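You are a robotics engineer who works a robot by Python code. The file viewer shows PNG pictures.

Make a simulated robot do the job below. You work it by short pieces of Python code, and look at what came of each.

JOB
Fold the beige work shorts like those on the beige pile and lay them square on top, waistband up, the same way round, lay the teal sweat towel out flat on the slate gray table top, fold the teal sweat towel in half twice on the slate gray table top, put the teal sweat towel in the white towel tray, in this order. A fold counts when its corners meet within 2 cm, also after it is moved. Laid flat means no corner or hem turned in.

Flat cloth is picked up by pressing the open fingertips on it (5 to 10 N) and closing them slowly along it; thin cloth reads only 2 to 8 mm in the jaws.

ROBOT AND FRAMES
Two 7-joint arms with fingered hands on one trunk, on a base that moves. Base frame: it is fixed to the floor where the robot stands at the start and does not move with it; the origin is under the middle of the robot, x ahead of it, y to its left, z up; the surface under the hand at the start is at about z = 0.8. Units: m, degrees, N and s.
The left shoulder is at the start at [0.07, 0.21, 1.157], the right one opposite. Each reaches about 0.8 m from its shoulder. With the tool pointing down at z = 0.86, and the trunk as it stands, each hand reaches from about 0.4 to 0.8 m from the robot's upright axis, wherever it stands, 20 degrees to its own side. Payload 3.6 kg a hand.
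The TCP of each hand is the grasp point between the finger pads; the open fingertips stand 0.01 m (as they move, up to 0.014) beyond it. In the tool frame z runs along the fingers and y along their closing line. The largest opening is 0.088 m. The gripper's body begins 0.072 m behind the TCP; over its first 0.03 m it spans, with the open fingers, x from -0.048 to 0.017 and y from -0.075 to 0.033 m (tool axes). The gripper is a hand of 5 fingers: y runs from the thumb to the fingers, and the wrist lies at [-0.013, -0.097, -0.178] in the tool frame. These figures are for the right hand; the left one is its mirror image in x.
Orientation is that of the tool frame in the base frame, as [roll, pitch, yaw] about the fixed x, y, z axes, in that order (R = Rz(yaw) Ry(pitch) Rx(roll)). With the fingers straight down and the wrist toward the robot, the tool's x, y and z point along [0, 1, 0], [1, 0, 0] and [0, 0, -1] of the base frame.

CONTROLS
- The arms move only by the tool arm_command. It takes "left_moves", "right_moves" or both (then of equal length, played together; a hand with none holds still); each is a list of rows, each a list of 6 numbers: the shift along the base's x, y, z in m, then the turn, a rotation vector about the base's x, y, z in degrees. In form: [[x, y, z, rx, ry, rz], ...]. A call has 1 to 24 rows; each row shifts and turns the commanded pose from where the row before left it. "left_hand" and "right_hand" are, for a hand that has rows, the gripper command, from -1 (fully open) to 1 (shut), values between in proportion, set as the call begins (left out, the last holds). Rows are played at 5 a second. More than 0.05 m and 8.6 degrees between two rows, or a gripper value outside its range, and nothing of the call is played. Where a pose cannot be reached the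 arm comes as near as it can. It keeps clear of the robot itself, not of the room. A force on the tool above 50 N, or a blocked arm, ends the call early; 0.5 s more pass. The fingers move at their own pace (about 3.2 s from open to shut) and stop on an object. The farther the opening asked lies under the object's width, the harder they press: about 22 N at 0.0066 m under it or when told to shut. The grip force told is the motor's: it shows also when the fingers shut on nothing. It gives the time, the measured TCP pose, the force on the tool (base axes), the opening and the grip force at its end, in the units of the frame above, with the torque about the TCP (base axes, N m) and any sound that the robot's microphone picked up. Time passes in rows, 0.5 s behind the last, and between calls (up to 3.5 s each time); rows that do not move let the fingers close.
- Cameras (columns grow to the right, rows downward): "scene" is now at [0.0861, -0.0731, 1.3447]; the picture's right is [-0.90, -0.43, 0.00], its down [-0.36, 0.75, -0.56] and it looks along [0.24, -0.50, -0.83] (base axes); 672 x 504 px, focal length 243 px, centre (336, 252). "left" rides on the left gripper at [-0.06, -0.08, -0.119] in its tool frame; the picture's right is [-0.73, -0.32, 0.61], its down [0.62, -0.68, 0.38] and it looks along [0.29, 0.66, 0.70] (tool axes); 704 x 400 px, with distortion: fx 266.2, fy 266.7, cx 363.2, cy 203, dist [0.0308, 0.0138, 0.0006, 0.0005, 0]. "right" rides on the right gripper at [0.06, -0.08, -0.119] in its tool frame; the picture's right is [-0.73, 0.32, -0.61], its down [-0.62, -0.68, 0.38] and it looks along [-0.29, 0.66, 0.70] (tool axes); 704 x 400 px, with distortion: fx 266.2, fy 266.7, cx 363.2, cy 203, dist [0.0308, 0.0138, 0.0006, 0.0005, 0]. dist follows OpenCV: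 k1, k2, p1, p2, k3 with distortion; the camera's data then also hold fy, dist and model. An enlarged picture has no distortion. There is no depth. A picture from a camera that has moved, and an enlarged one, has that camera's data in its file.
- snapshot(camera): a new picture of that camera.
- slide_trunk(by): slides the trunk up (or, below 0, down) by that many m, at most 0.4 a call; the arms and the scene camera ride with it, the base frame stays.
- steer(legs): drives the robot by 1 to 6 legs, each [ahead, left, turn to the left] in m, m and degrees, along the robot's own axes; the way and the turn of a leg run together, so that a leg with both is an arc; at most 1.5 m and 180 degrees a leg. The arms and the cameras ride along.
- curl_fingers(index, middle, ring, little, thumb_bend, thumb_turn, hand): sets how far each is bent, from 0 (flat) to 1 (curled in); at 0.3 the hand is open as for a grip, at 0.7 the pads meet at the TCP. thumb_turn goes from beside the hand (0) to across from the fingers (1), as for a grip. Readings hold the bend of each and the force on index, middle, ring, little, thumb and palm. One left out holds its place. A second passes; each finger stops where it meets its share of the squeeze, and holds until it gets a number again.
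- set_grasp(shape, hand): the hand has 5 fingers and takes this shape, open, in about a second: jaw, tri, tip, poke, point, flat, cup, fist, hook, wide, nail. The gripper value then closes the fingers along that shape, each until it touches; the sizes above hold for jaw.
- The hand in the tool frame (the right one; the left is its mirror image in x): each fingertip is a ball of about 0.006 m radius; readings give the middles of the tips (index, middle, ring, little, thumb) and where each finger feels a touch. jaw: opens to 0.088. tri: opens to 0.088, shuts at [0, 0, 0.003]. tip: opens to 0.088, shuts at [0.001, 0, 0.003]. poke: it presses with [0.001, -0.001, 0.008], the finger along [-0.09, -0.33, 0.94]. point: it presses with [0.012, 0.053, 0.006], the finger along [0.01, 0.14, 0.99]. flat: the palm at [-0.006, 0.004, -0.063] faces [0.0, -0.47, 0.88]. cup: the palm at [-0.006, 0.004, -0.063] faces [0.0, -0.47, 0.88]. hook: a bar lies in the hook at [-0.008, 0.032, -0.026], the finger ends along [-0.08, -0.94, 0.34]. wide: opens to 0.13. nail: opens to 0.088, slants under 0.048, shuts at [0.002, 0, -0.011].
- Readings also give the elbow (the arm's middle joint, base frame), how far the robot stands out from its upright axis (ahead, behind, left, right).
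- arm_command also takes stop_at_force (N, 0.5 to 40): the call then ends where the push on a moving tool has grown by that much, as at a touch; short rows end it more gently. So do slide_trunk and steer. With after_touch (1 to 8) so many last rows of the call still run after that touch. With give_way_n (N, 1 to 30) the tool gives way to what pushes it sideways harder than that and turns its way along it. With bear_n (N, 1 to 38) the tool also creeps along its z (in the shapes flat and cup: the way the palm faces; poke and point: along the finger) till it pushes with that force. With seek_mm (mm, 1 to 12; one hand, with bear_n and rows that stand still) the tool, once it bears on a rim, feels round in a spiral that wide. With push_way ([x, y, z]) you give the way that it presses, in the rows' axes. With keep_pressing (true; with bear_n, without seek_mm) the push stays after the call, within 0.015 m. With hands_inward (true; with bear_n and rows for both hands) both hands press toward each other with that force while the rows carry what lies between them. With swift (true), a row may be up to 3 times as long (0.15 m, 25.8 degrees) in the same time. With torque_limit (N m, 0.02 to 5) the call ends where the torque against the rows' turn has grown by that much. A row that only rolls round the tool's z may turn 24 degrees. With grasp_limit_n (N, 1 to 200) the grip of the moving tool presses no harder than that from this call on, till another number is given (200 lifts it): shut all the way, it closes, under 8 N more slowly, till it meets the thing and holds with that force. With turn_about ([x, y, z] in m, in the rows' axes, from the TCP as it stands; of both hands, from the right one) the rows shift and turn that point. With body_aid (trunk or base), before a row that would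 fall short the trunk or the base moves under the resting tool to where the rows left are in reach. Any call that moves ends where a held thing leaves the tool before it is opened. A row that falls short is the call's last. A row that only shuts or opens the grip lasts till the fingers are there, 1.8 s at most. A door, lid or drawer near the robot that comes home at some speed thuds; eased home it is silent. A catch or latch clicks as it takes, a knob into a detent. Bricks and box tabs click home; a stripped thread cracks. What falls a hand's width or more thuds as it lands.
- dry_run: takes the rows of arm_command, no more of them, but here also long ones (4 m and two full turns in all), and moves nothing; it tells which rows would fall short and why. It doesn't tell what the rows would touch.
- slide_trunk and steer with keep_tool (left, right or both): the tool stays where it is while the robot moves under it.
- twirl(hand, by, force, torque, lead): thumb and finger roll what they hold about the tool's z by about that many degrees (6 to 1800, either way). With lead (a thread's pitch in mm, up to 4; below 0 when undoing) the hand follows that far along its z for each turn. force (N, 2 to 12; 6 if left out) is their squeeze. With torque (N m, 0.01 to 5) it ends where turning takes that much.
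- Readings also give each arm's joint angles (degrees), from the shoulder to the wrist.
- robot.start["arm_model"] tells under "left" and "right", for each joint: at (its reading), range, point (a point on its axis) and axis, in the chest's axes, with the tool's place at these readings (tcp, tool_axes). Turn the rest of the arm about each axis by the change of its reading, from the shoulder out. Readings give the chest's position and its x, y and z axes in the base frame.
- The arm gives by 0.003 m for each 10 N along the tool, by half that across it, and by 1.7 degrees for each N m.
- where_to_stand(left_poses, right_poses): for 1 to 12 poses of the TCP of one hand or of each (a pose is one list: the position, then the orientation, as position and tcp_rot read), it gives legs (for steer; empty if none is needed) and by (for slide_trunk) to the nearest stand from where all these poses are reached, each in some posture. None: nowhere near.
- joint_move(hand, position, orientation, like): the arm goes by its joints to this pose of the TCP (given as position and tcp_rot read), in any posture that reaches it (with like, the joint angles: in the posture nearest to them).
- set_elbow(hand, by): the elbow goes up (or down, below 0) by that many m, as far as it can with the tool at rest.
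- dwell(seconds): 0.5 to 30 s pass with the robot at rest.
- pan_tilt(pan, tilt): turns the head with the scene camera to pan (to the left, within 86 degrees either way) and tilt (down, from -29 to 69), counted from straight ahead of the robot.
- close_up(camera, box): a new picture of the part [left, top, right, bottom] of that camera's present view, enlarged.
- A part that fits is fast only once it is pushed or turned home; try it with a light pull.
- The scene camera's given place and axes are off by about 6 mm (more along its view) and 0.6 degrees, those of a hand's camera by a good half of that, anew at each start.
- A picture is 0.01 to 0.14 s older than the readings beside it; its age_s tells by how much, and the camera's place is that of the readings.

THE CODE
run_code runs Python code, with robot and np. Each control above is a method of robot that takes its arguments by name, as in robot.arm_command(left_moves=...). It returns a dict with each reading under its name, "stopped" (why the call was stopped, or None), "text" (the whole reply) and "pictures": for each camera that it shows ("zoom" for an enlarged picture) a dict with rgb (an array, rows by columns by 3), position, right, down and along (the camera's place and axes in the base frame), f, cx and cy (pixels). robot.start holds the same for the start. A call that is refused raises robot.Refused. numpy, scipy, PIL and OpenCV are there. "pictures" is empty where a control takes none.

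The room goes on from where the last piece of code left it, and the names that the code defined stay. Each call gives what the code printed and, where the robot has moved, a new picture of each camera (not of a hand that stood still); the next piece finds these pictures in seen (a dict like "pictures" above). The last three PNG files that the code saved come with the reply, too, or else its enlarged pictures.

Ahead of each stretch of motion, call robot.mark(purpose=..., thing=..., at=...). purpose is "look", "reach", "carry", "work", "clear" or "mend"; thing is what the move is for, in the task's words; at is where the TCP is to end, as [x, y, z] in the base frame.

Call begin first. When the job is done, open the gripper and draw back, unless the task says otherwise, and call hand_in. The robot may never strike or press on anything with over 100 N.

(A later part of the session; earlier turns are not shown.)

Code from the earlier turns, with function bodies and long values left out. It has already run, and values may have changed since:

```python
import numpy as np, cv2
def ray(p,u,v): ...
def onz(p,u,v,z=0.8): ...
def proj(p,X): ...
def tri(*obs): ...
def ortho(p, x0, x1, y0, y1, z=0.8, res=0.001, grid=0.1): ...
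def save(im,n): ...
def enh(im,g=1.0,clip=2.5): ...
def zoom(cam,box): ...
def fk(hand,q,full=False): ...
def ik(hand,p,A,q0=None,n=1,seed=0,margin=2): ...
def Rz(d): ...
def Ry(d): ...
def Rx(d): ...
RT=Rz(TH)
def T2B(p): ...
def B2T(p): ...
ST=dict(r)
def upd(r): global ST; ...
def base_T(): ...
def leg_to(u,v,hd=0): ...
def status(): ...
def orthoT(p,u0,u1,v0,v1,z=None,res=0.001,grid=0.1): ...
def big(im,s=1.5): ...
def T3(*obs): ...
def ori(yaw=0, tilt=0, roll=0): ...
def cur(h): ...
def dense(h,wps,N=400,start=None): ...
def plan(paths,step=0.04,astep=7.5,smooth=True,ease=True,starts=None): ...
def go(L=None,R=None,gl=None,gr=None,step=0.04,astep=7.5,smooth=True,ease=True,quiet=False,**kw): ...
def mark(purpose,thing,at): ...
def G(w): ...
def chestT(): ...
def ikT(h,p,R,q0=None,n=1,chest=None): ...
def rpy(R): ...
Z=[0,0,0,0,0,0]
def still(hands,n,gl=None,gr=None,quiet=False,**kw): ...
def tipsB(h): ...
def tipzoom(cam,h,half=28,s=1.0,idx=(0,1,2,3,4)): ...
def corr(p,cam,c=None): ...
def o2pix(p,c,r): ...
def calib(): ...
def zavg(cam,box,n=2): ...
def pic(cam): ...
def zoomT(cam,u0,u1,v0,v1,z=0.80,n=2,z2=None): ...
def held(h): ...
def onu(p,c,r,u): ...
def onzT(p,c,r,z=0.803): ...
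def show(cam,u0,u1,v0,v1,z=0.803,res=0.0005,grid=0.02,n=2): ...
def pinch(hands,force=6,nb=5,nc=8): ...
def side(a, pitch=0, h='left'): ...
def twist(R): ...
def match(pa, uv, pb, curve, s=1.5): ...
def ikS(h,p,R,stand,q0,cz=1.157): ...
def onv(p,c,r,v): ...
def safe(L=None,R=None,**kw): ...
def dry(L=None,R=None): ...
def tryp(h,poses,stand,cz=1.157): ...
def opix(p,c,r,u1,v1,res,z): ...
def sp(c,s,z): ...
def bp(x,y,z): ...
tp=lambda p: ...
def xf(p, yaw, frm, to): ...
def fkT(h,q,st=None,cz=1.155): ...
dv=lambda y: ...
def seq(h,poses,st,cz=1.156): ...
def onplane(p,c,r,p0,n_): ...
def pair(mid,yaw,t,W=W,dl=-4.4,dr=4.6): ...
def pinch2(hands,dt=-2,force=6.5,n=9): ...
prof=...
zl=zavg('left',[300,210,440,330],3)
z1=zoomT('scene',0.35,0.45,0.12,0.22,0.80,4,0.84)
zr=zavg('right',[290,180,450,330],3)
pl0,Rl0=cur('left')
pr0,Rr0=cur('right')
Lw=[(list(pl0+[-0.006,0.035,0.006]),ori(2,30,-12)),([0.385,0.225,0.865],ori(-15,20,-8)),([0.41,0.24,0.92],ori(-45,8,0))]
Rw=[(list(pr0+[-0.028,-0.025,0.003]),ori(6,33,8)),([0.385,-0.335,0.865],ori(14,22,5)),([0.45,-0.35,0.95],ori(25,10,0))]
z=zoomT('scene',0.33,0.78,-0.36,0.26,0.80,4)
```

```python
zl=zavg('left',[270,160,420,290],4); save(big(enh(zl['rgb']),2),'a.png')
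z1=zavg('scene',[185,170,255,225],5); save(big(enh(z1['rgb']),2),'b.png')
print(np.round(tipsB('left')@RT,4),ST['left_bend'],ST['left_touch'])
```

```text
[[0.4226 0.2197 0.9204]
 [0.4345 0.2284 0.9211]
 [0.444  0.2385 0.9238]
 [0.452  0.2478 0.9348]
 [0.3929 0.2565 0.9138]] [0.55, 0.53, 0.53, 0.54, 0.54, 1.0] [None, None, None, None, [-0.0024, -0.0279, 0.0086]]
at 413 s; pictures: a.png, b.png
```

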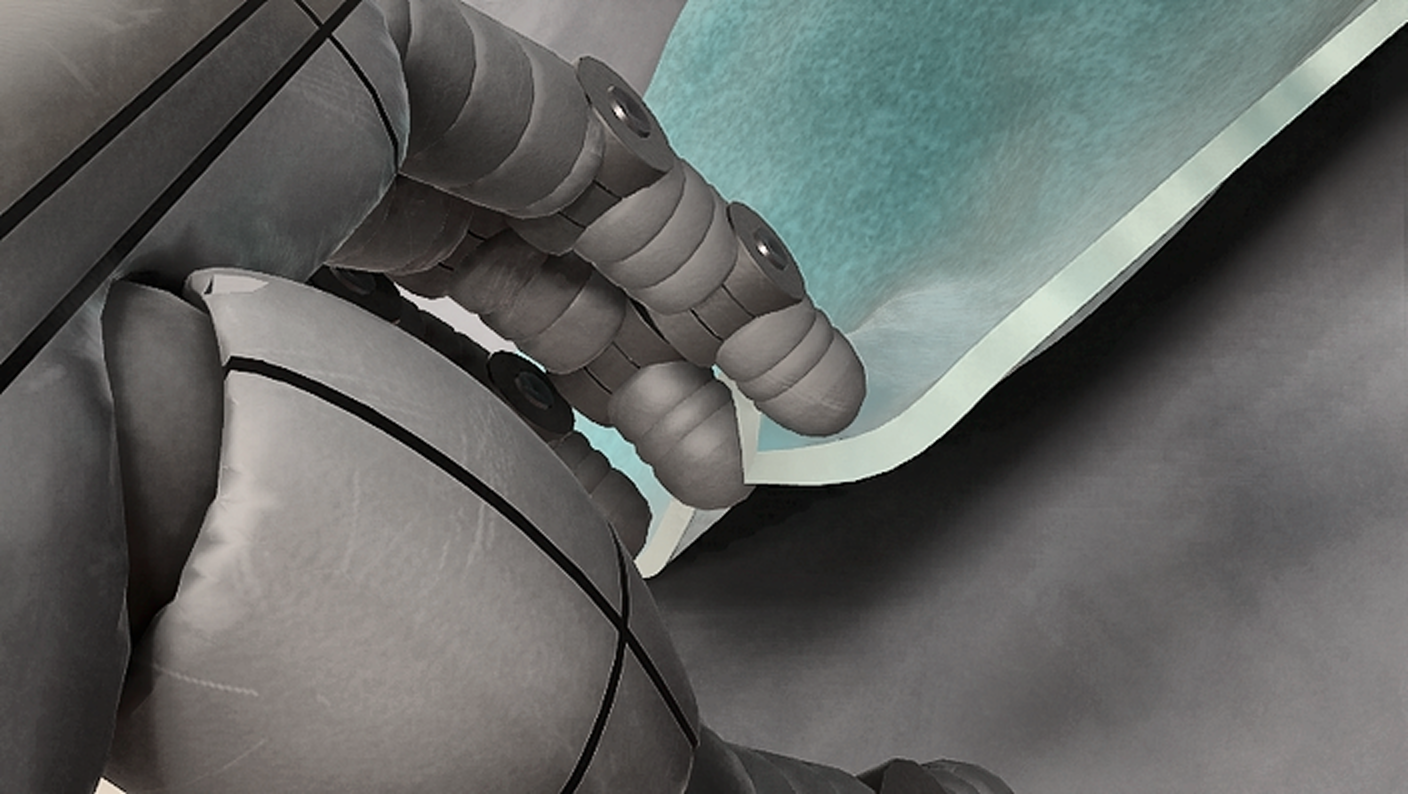

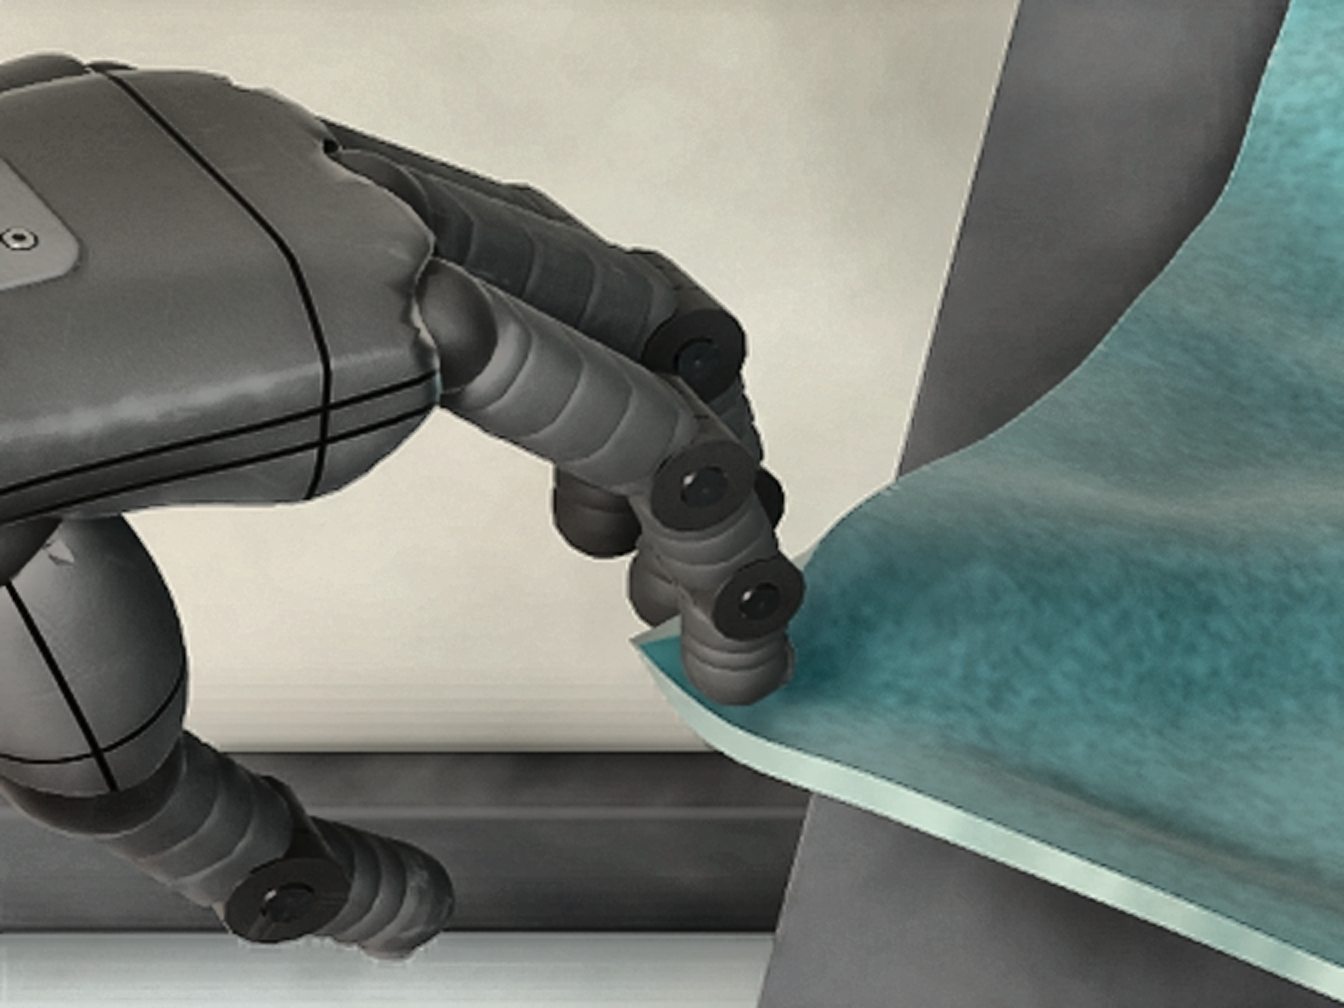

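```python
mark('mend','teal sweat towel',[0.645,-0.29,0.814])
safe([[0.405,0.238,0.915],[0.40,0.236,0.905],[0.398,0.235,0.90]],[([0.56,-0.28,0.89],ori(20,5)),([0.595,-0.248,0.845],ori(18,2)),[0.596,-0.247,0.817]],gr=G(0.02),quiet=True)
still('r',4,bear_n=4.5,quiet=True); pr0=cur('right')[0]; print(pr0,ST['right_contact_force'])
safe([([0.385,0.215,0.86],ori(-45,6)),([0.366,0.198,0.826],ori(-45,4))],[list(pr0+[0.022,-0.022,0]),list(pr0+[0.044,-0.043,0])],step=0.012)
z=zoomT('scene',0.33,0.78,-0.36,0.26,0.80,3)
save(orthoT(z,0.33,0.78,-0.36,0.26,0.803,0.0005,0.05),'a.png')
```

```text
every row is in reach
["left joints allow a turn about the tool's z of: [170.0, 0.0]", "right joints allow a turn about the tool's z of: [50.0, -60.0]"]
["right joints allow a turn about the tool's z of: [50.0, -60.0]"]
[ 0.5968 -0.2466  0.8126] [-0.6, -0.2, 4.8]
every row is in reach
["left joints allow a turn about the tool's z of: [0.0, -60.0]", "right joints allow a turn about the tool's z of: [70.0, -30.0]"]
t 419.0 base T [-0.039 -0.022  0.044] chest z 1.1544 stopped None
  left T [0.3662 0.198  0.8262] rot [176.0, 0.1, 28.3] F [0.4, 0.0, 0.6] w 0.0355 g 0.0 ff [0.0, 0.0, 0.0, 0.0, 0.1, 0.0] q [66.3, 77.7, -97.4, 125.8, 56.2, -28.5, 15.4]
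  right T [ 0.6408 -0.2885  0.8123] rot [177.6, 0.0, 91.5] F [-0.8, 2.0, 3.9] w 0.0229 g 5.5 ff [0.1, 0.1, 0.1, 0.1, 0.1, 0.0] q [51.1, 31.5, -42.8, 58.6, 54.5, -51.7, -6.7]
at 419 s; pictures: scene, right, left, a.png
```

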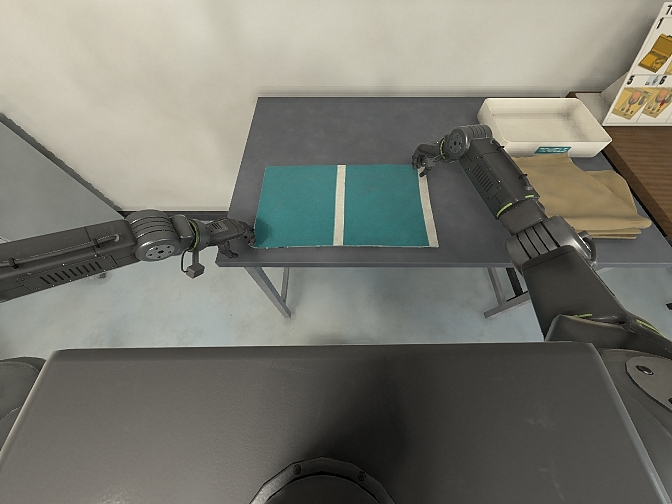

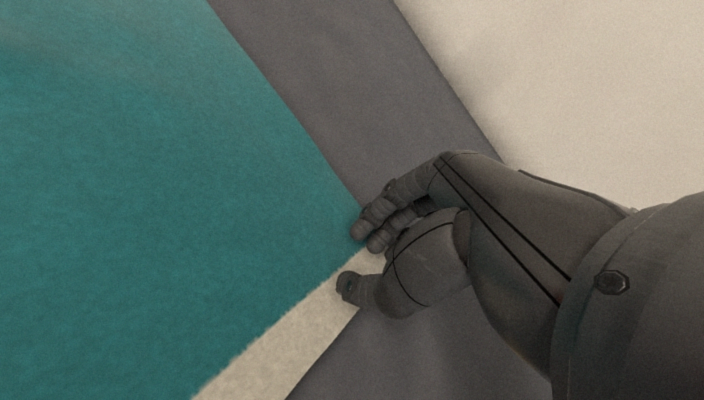

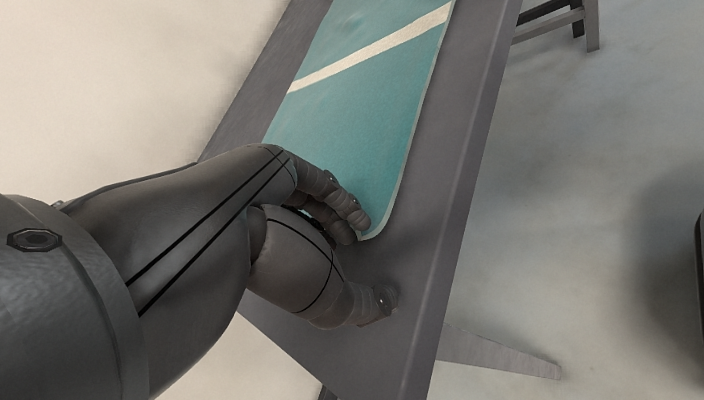

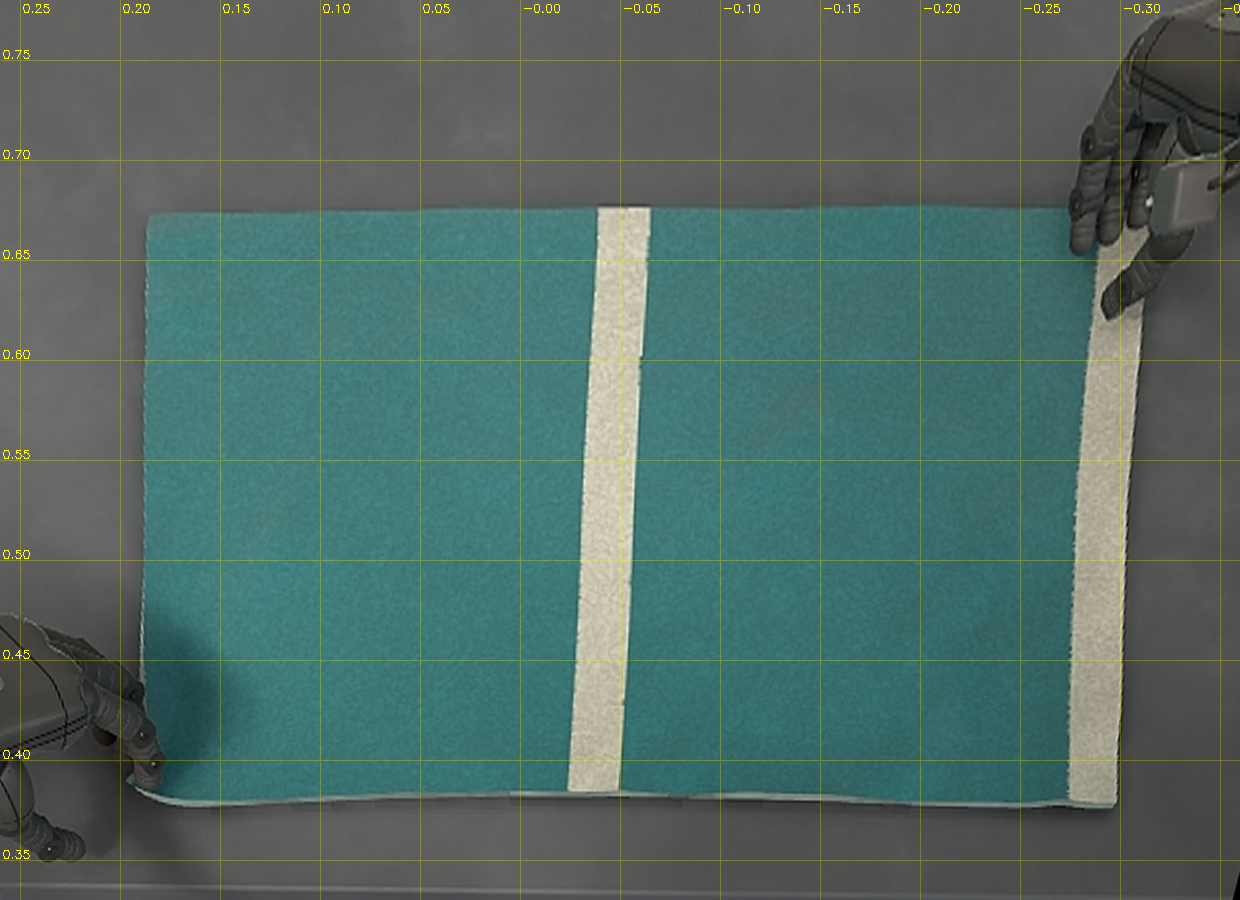

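```python
mark('mend','teal sweat towel',list(cur('left')[0]))
upd(robot.curl_fingers(index=0.70,middle=0.45,ring=0.45,little=0.45,hand='left'))
print(np.round(tipsB('left')@RT,4),ST['left_bend'])
zl=zavg('left',[270,160,440,310],3); save(big(enh(zl['rgb']),2),'a.png')
z1=zavg('scene',[215,210,285,265],4); save(big(enh(z1['rgb']),2),'b.png')
```

```text
[[0.3657 0.191  0.8238]
 [0.3963 0.1807 0.8243]
 [0.4059 0.1908 0.8284]
 [0.4147 0.1994 0.8383]
 [0.3486 0.2154 0.8214]] [0.7, 0.45, 0.45, 0.46, 0.54, 1.0]
at 420 s; pictures: scene, right, left, a.png, b.png
```

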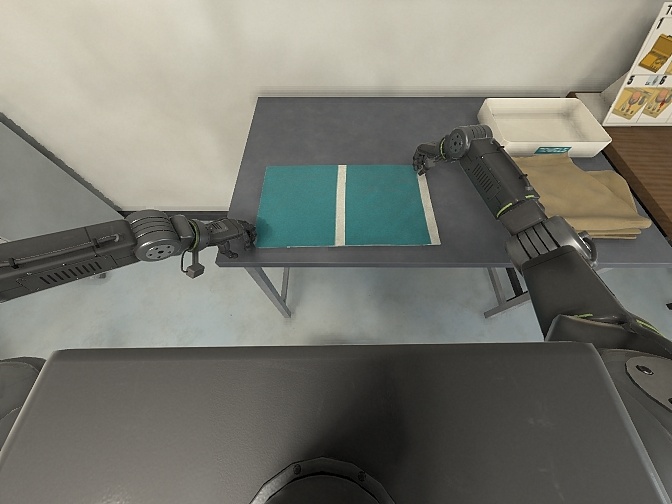

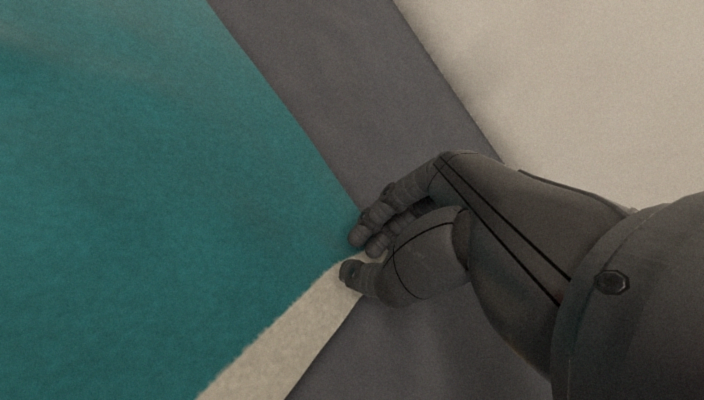

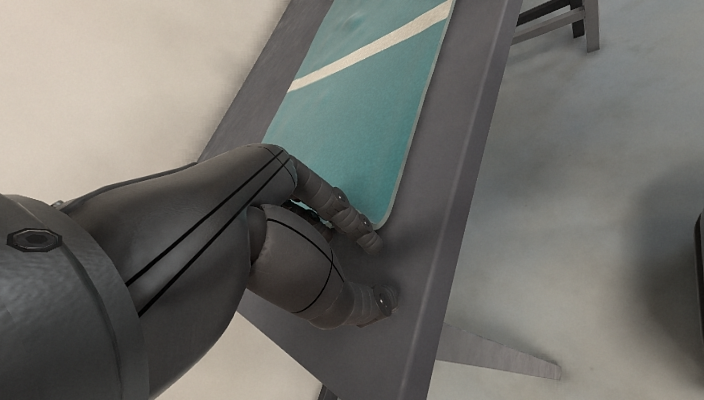

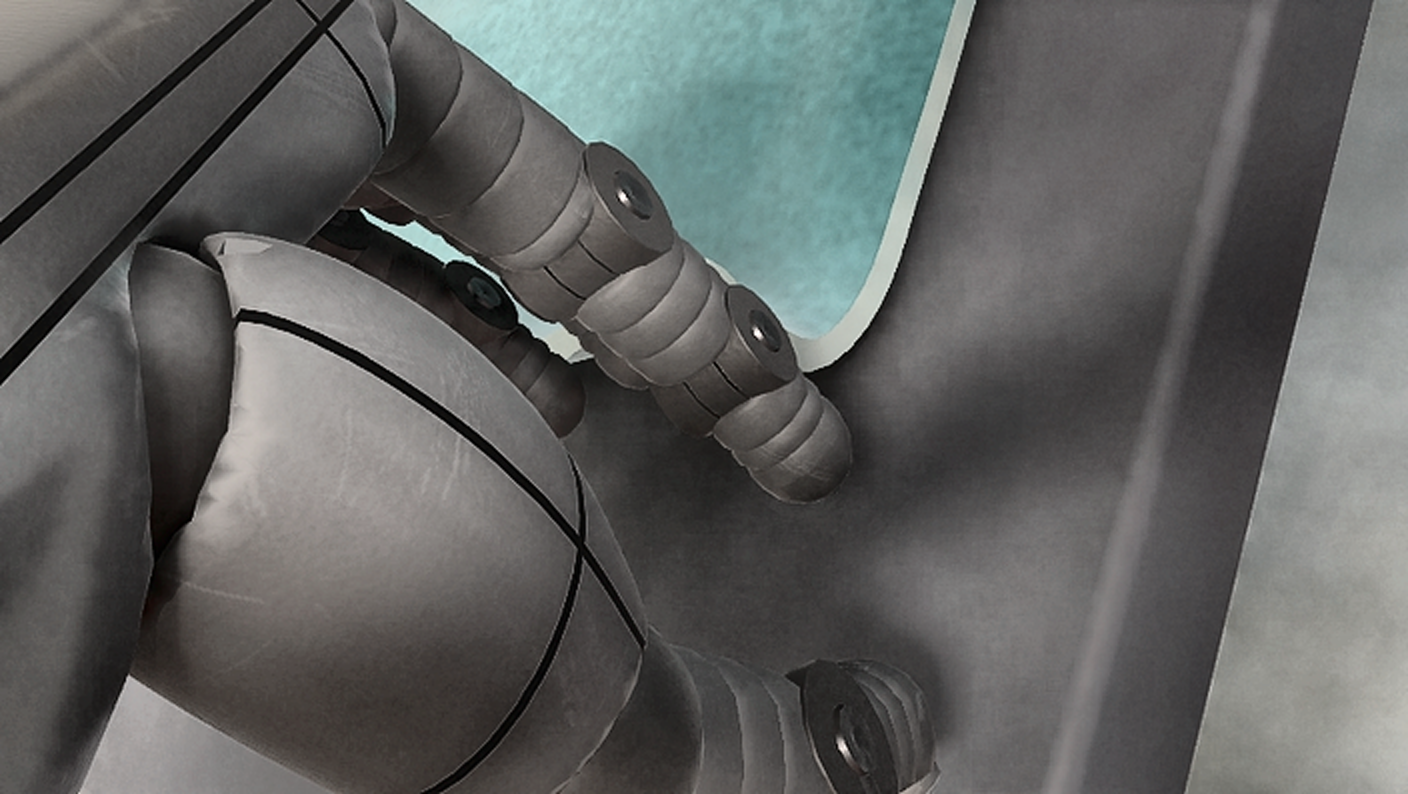

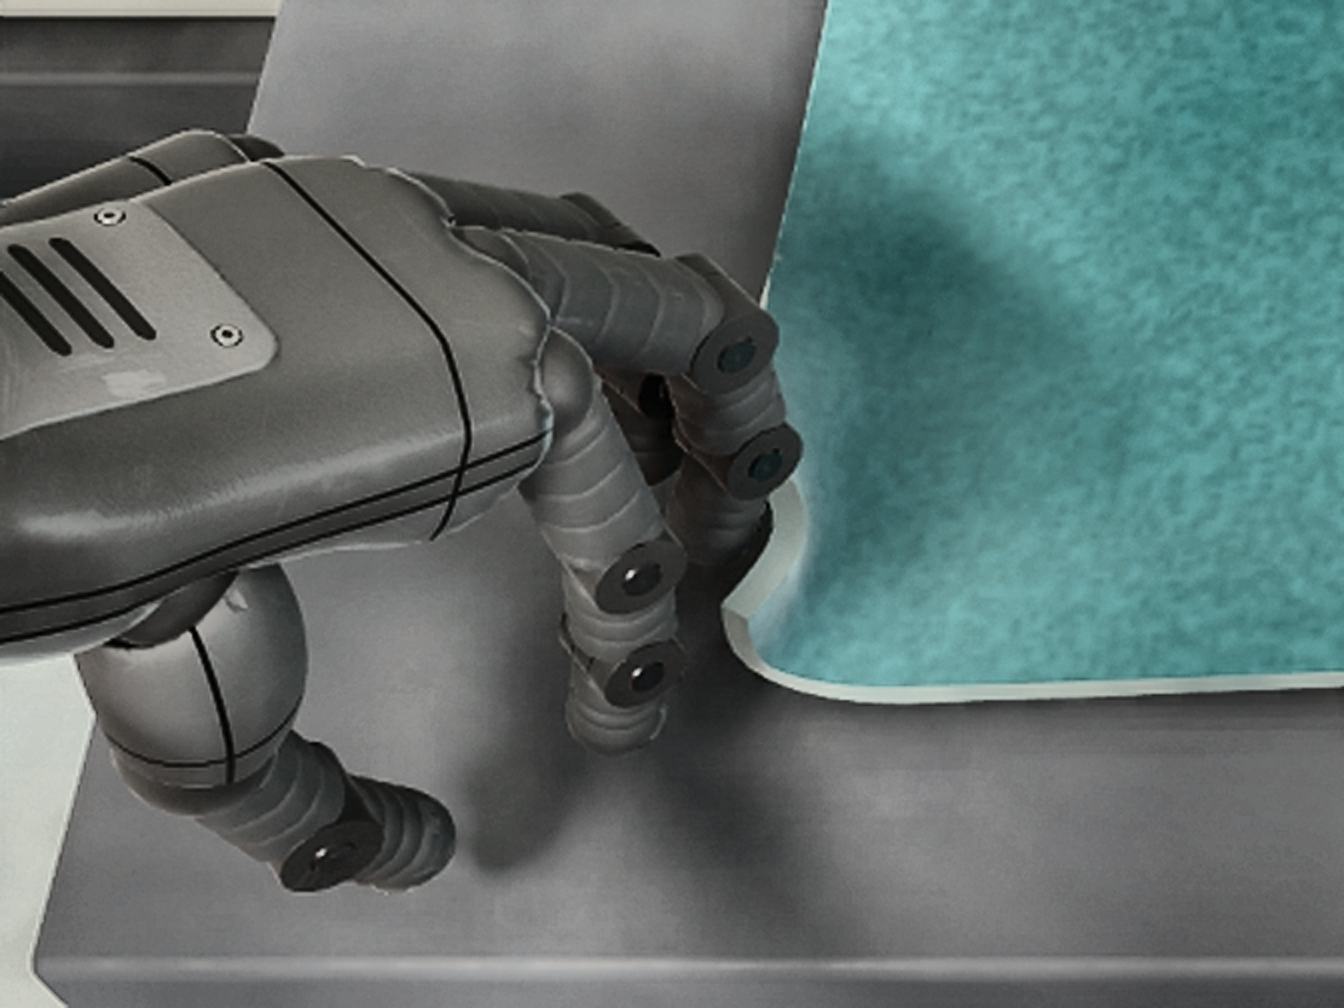

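```python
print(held('right'))
pl0=cur('left')[0]; pr0=cur('right')[0]
mark('clear','teal sweat towel',[0.40,0.225,0.89])
safe([list(pl0+[0,0.032,0.004])],[list(pr0+[0,0,0.014])],step=0.008,quiet=True)
safe([([0.385,0.238,0.86],ori(-60,4)),([0.405,0.225,0.89],ori(-80,4))],[list(pr0+[0,0,0.05]),([0.62,-0.24,0.92],ori(35,2))],gl=G(0.036),gr=G(0.036),step=0.025)
z=zoomT('scene',0.33,0.78,-0.36,0.26,0.80,4)
save(orthoT(z,0.33,0.78,-0.36,0.26,0.803,0.0005,0.05),'a.png')
zl=zavg('left',[250,100,520,360],3); save(big(enh(zl['rgb']),2),'b.png')
```

```text
gap 0.0213/0.0219 grip 1.0
every row is in reach
STOPPED stopped in row 5 (right hand): the held thing left the tool; the commanded pose is now the measured one
["left joints allow a turn about the tool's z of: [0.0, 0.0]", "right joints allow a turn about the tool's z of: [70.0, -30.0]", 'stopped in row 5 (right hand): the held thing left the tool; the commanded pose is now the measured one']
every row is in reach
["left joints allow a turn about the tool's z of: [90.0, -190.0]", "right joints allow a turn about the tool's z of: [120.0, -40.0]"]
t 423.7 base T [-0.039 -0.022  0.044] chest z 1.1544 stopped None
  left T [0.4053 0.2247 0.8902] rot [175.8, -0.1, -6.6] F [0.4, 0.2, 0.4] w 0.0352 g 0.0 ff [0.1, 0.0, 0.0, 0.0, 0.1, 0.1] q [74.6, 72.7, -88.5, 106.2, 117.7, -53.0, -61.2]
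  right T [ 0.6194 -0.2398  0.9201] rot [177.8, -0.1, 108.3] F [0.0, 0.5, 0.0] w 0.034 g 0.0 ff [0.0, 0.1, 0.0, 0.1, 0.0, 0.0] q [57.6, 34.1, -41.1, 71.9, 64.0, -67.9, -14.6]
at 424 s; pictures: scene, right, left, a.png, b.png
```

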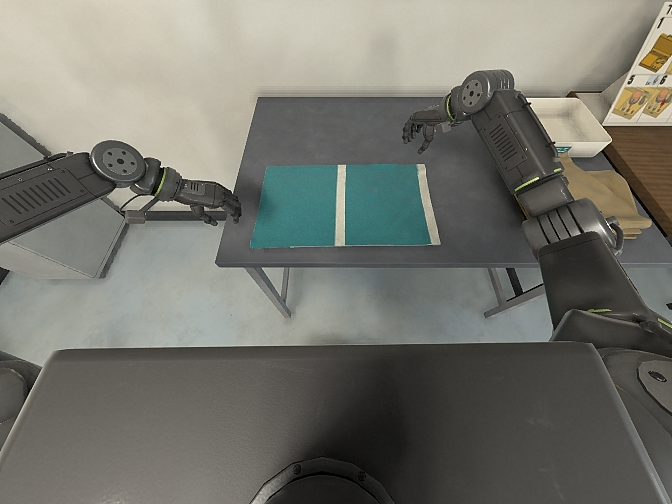

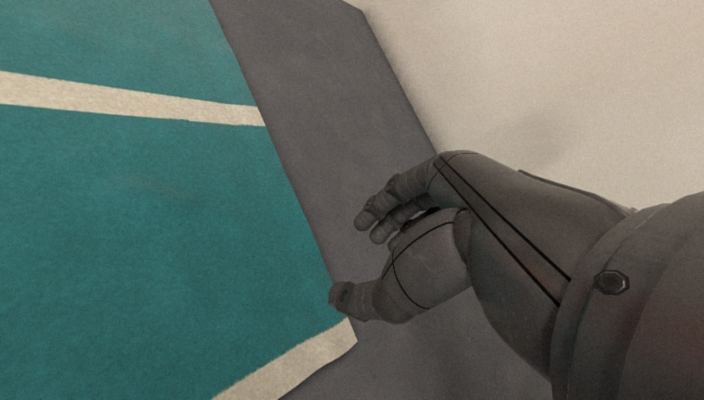

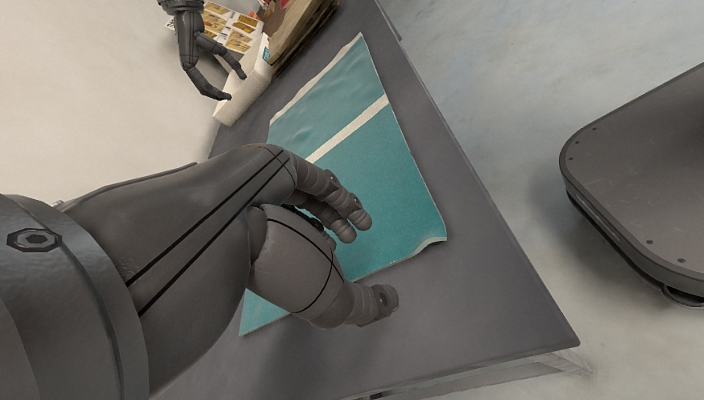

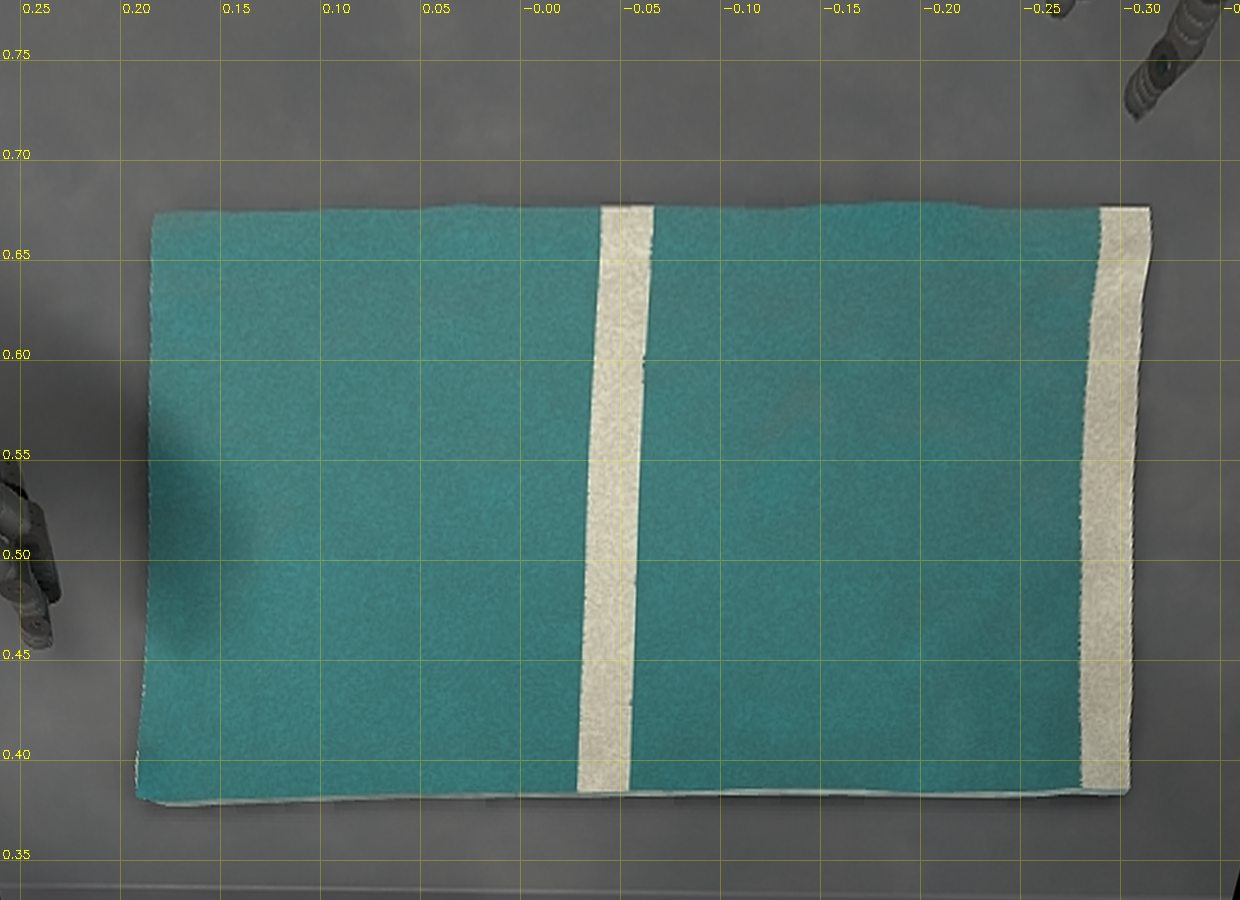

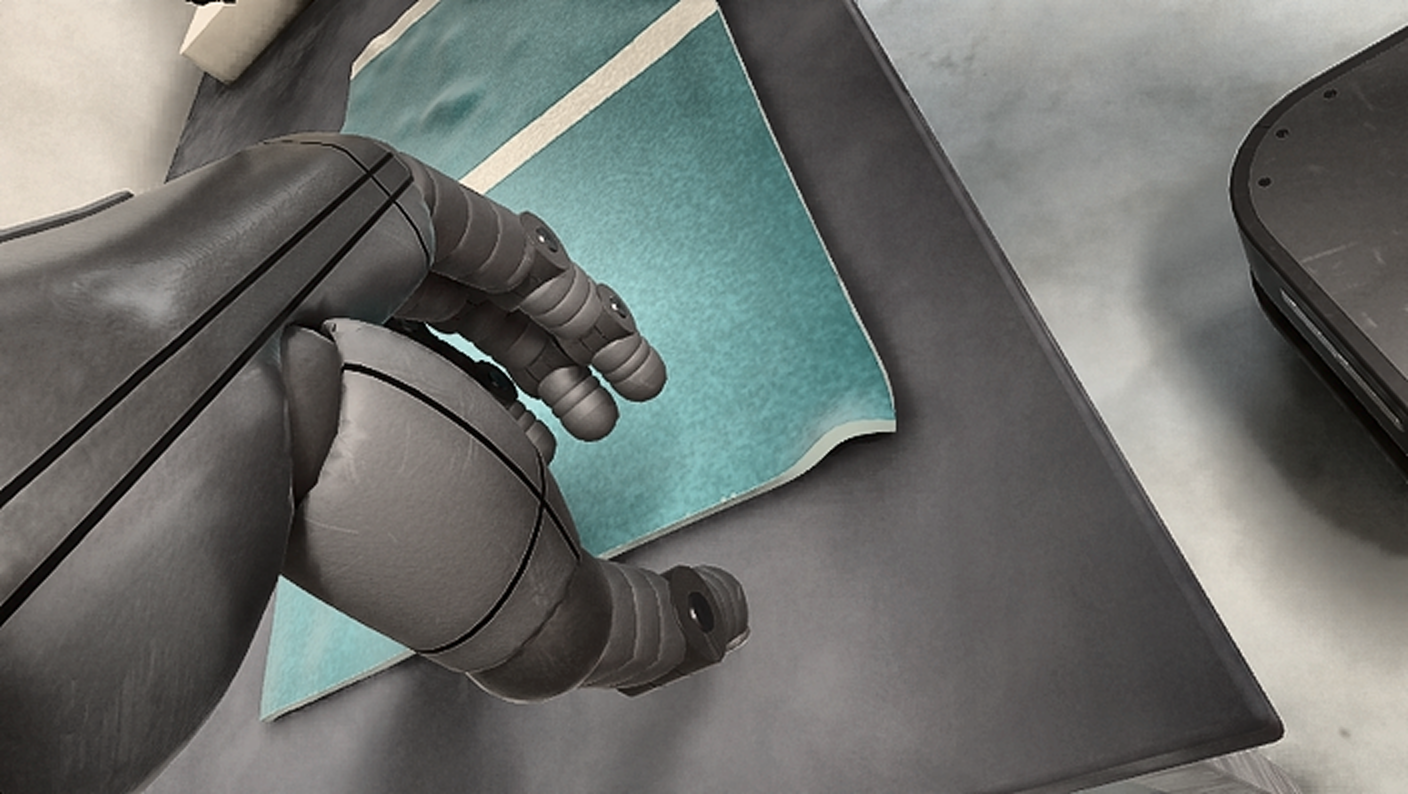

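```python
def foldpath(u_,y0,y1,t0,t1):
    return [([u_,0.178,0.86],ori(y0,t0)),([u_,0.178,0.813],ori(y0,t0)),([u_,0.08,0.93],ori(y0,t0)),([u_,-0.06,1.02],ori((y0+y1)/2,(t0+t1)/2)),([u_,-0.19,0.93],ori(y1,t1)),([u_,-0.28,0.823],ori(y1,t1))]
for st in [(0.0,-0.02,0),(0.03,0.0,0),(0.05,0.02,0),(0.05,0.06,0),(0.08,0.0,0)]:
    print(st,'L',seq('left',foldpath(0.406,-85,-85,4,-5),st)); print('     R',seq('right',foldpath(0.642,68,72,0,12),st))
```

```text
(0.0, -0.02, 0) L 0.0/69/113/-46 0.0/66/109/-41 0.0/57/120/-48 0.0/30/113/-55 0.0/3/91/-51 0.0/-16/62/-44
     R 3.3/-20/16/-42 4.1/-20/15/-37 0.0/-6/31/-59 0.0/19/58/-70 0.0/32/54/-69 0.1/21/11/-76
(0.03, 0.0, 0) L 0.0/71/121/-43 0.0/68/116/-38 0.0/57/127/-47 0.0/27/117/-58 0.0/0/94/-55 0.0/-18/64/-49
     R 0.5/-20/15/-48 1.4/-20/14/-42 0.0/5/55/-61 0.0/26/71/-71 0.0/39/66/-69 0.0/35/40/-73
(0.05, 0.02, 0) L 0.0/70/126/-41 0.0/67/121/-36 0.0/54/131/-47 0.0/23/118/-57 0.0/-3/93/-54 0.4/-20/64/-55
     R 0.0/-8/40/-51 0.0/-12/30/-47 0.0/10/66/-66 0.0/30/79/-75 0.0/42/72/-72 0.0/39/47/-75
(0.05, 0.06, 0) L 0.0/63/127/-41 0.0/61/122/-36 0.0/46/129/-49 0.0/15/113/-60 0.0/-11/84/-56 3.4/-20/64/-50
     R 0.0/0/51/-52 0.0/-2/44/-48 0.0/15/71/-67 0.0/34/79/-76 0.0/44/67/-75 0.0/39/34/-78
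(0.08, 0.0, 0) L 0.0/77/131/-40 0.0/74/126/-34 0.0/61/138/-47 0.0/27/127/-58 0.0/0/103/-56 0.0/-18/75/-50
     R 0.0/-6/50/-50 0.0/-9/43/-45 0.0/11/74/-64 0.0/33/88/-71 0.0/47/83/-66 0.0/46/64/-68
at 424 s; pictures: none, as the robot has not moved
```

```python
mark('reach','teal sweat towel',[0.406,0.178,0.86])
r=upd(robot.steer(legs=[leg_to(0.075,-0.012,0)])); print(r['stopped']); status()
Lw=foldpath(0.406,-85,-85,4,-5); Rw=foldpath(0.642,68,72,0,12)
dry([([0.46,0.21,0.89],ori(-84,4))]+Lw,[([0.68,-0.03,0.92],ori(55,0))]+Rw)
z=zoomT('scene',0.33,0.78,-0.36,0.26,0.80,3)
save(orthoT(z,0.33,0.78,-0.36,0.26,0.803,0.0005,0.05),'a.png')
```

```text
None
t 425.7 base T [ 0.077 -0.018 -0.156] chest z 1.1544 stopped None
  left T [0.5193 0.2338 0.8903] rot [175.9, -0.1, -6.7] F [0.4, 0.0, 0.2] w 0.0352 g 0.1 ff [0.0, 0.0, 0.0, 0.1, 0.1, 0.1] q [74.6, 72.7, -88.6, 106.3, 117.7, -52.9, -61.1]
  right T [ 0.7327 -0.2315  0.9203] rot [177.8, -0.1, 108.1] F [0.3, 0.4, -0.4] w 0.034 g 0.0 ff [0.0, 0.0, 0.0, 0.0, 0.1, 0.0] q [57.6, 34.1, -41.1, 71.9, 64.0, -67.9, -14.5]
every row is in reach
at 426 s; pictures: scene, right, left, a.png
```

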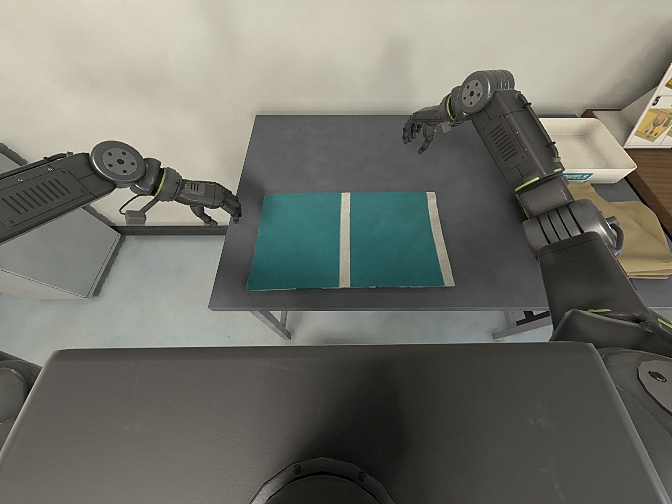

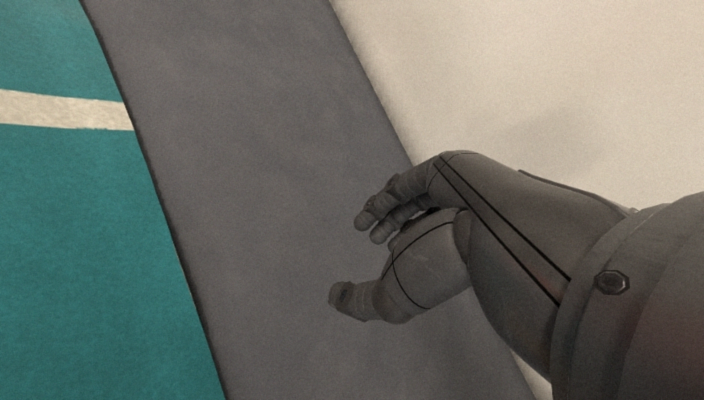

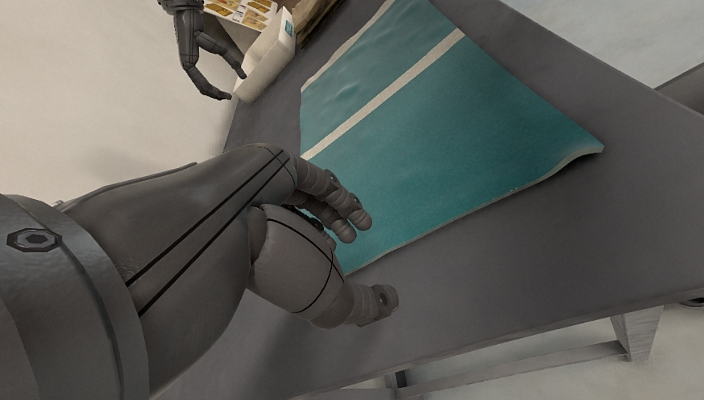

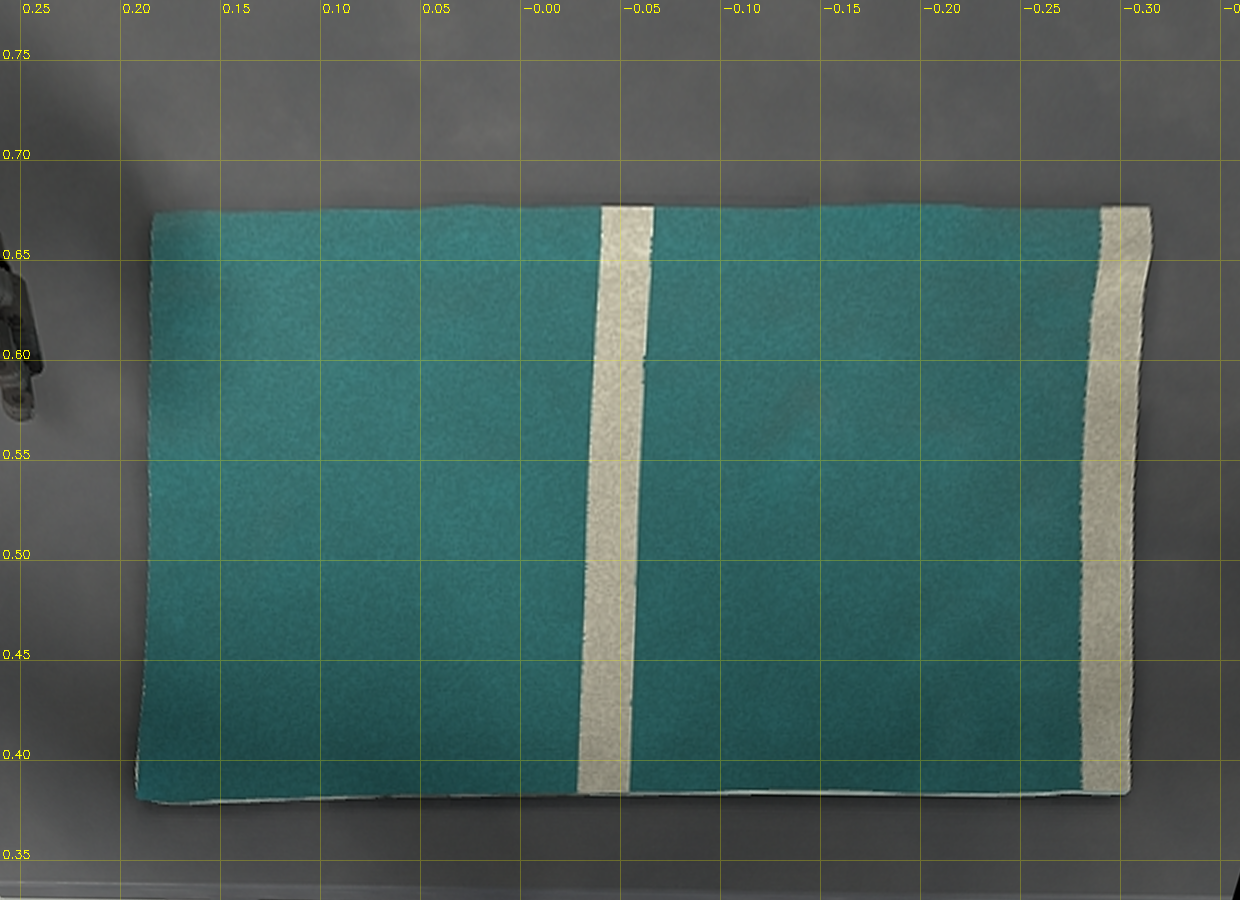

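```python
gL=np.array([0.407,0.177,0.817]); gR=np.array([0.640,0.175,0.817])
mark('reach','teal sweat towel',list(gL))
safe([([0.46,0.21,0.885],ori(-84,4)),(list(gL+[0.003,0.003,0.04]),ori(-86,4)),list(gL)],[([0.68,0.0,0.90],ori(55,0)),(list(gR+[0,-0.005,0.04]),ori(70,0)),list(gR)],step=0.035,quiet=True)
still('lr',5,bear_n=7)
for h in('left','right'): print(np.round(tipsB(h)@RT,4))
zl=zavg('left',[270,160,470,350],2); zr=zavg('right',[250,160,450,350],2)
save(np.vstack([enh(zl['rgb']),enh(zr['rgb'])]),'a.png')
```

```text
every row is in reach
["left joints allow a turn about the tool's z of: [200.0, -20.0]", "right joints allow a turn about the tool's z of: [70.0, 0.0]"]
["left joints allow a turn about the tool's z of: [200.0, -20.0]", "right joints allow a turn about the tool's z of: [70.0, 0.0]"]
t 430.6 base T [ 0.077 -0.018 -0.156] chest z 1.1538 stopped None
  left T [0.4071 0.1777 0.8119] rot [176.1, -0.1, -12.5] F [-0.1, 0.6, 8.3] w 0.0363 g 0.0 ff [0.0, 0.0, 0.0, 0.0, 6.7, 0.1] q [63.2, 75.8, -96.4, 124.8, 99.2, -36.6, -53.6]
  right T [0.6403 0.1755 0.8113] rot [-179.5, 0.0, 143.4] F [0.1, 1.0, 5.6] w 0.0352 g 0.0 ff [0.1, 0.0, 0.0, 0.0, 0.1, 0.0] q [68.0, -14.5, -81.0, 35.0, 82.5, -47.1, -28.1]
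[[0.4045 0.1533 0.811 ]
 [0.4178 0.1535 0.8105]
 [0.4313 0.1545 0.8137]
 [0.4449 0.1548 0.8234]
 [0.405  0.2024 0.8071]]
[[0.6436 0.2002 0.8073]
 [0.6572 0.194  0.8074]
 [0.6703 0.1897 0.8112]
 [0.683  0.1882 0.821 ]
 [0.6321 0.1528 0.8092]]
at 431 s; pictures: scene, right, left, a.png
```

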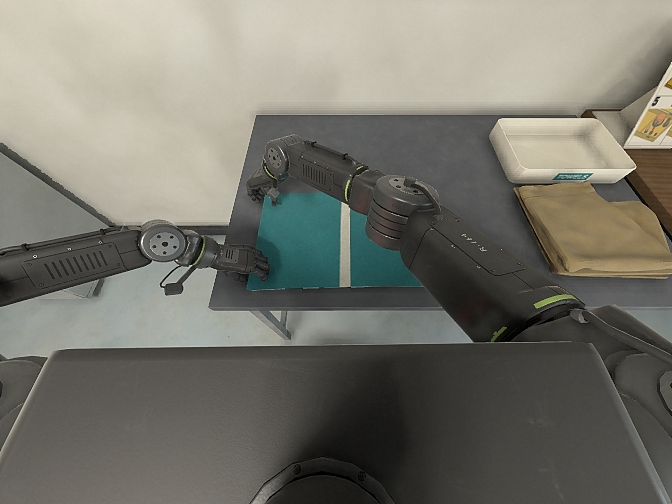

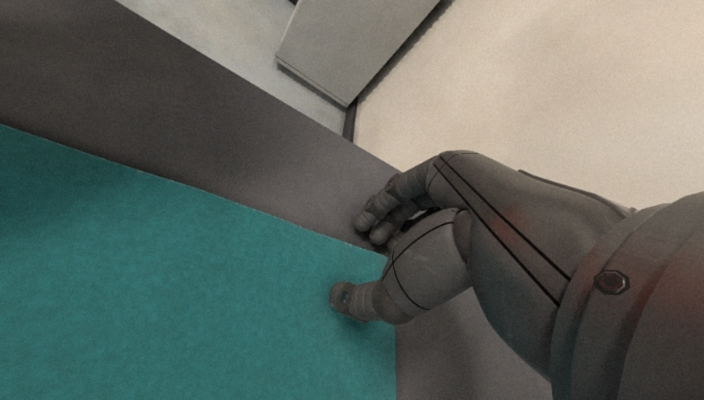

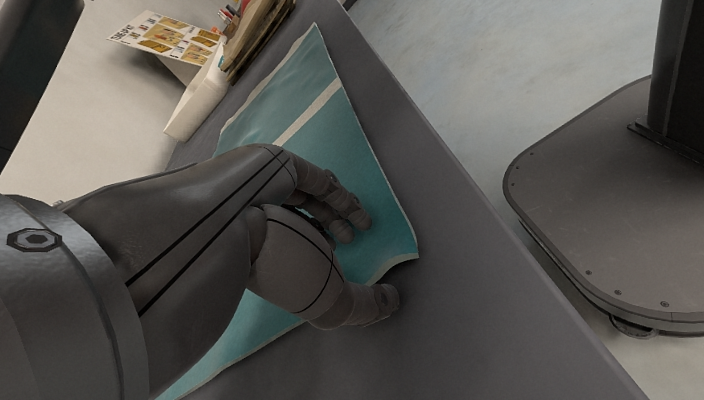

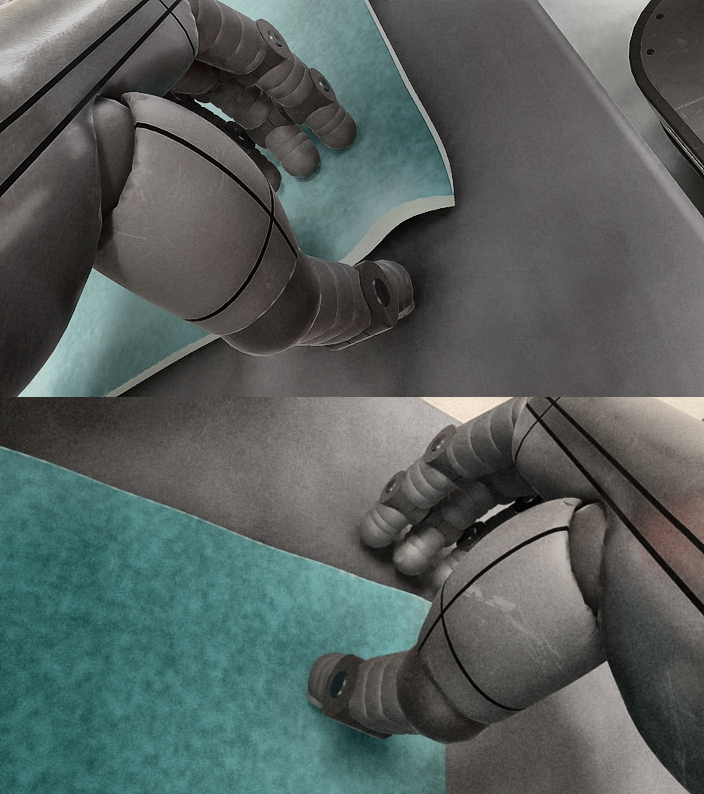

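```python
def lean(dts,force=6.5,n=3):
    kw={}
    for H,dt in dts.items():
        ax=RT@cur(H)[1][:,0]; kw[H+'_moves']=[[0,0,0]+list(-ax*dt)]+[Z]*n
    upd(robot.arm_command(**kw,bear_n=force))
    for H in dts: print(H,ST[H+'_contact_force'],ST[H+'_finger forces'])
def scoop(shift,force=6.5,nm=6,n=10,**k):
    kw={}
    for H,d in shift.items():
        y=RT@cur(H)[1][:,1]; y[2]=0; y/=np.linalg.norm(y)
        kw[H+'_moves']=[list(y*d/nm)+[0,0,0]]*nm+[Z]*(n-nm); kw[H+'_hand']=1
    r=upd(robot.arm_command(**kw,bear_n=force,**k))
    for H in shift: print(H,np.round(cur(H)[0],4),ST[H+'_contact_force'],held(H),r['stopped'])
mark('work','teal sweat towel',[0.408,0.162,0.812])
lean({'left':-1,'right':-3})
assert ST['right_finger forces'][0]+ST['right_finger forces'][1]>1
scoop({'left':0.015,'right':-0.015})
zl=zavg('left',[270,160,470,350],2); zr=zavg('right',[250,160,450,350],2)
save(np.vstack([enh(zl['rgb']),enh(zr['rgb'])]),'a.png')
```

```text
left [0.8, -0.4, 6.1] [0.0, 0.0, 0.0, 0.0, 2.5, 0.0]
right [-1.1, 1.4, 4.6] [2.6, 0.7, 0.0, 0.0, 0.0, 0.0]
left [0.4091 0.162  0.8122] [1.8, -0.3, 5.1] gap 0.0098/0.0118 grip 21.8 None
right [0.6357 0.1619 0.8121] [0.4, -0.3, 8.7] gap 0.0137/0.0145 grip 22.3 None
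at 435 s; pictures: scene, right, left, a.png
```

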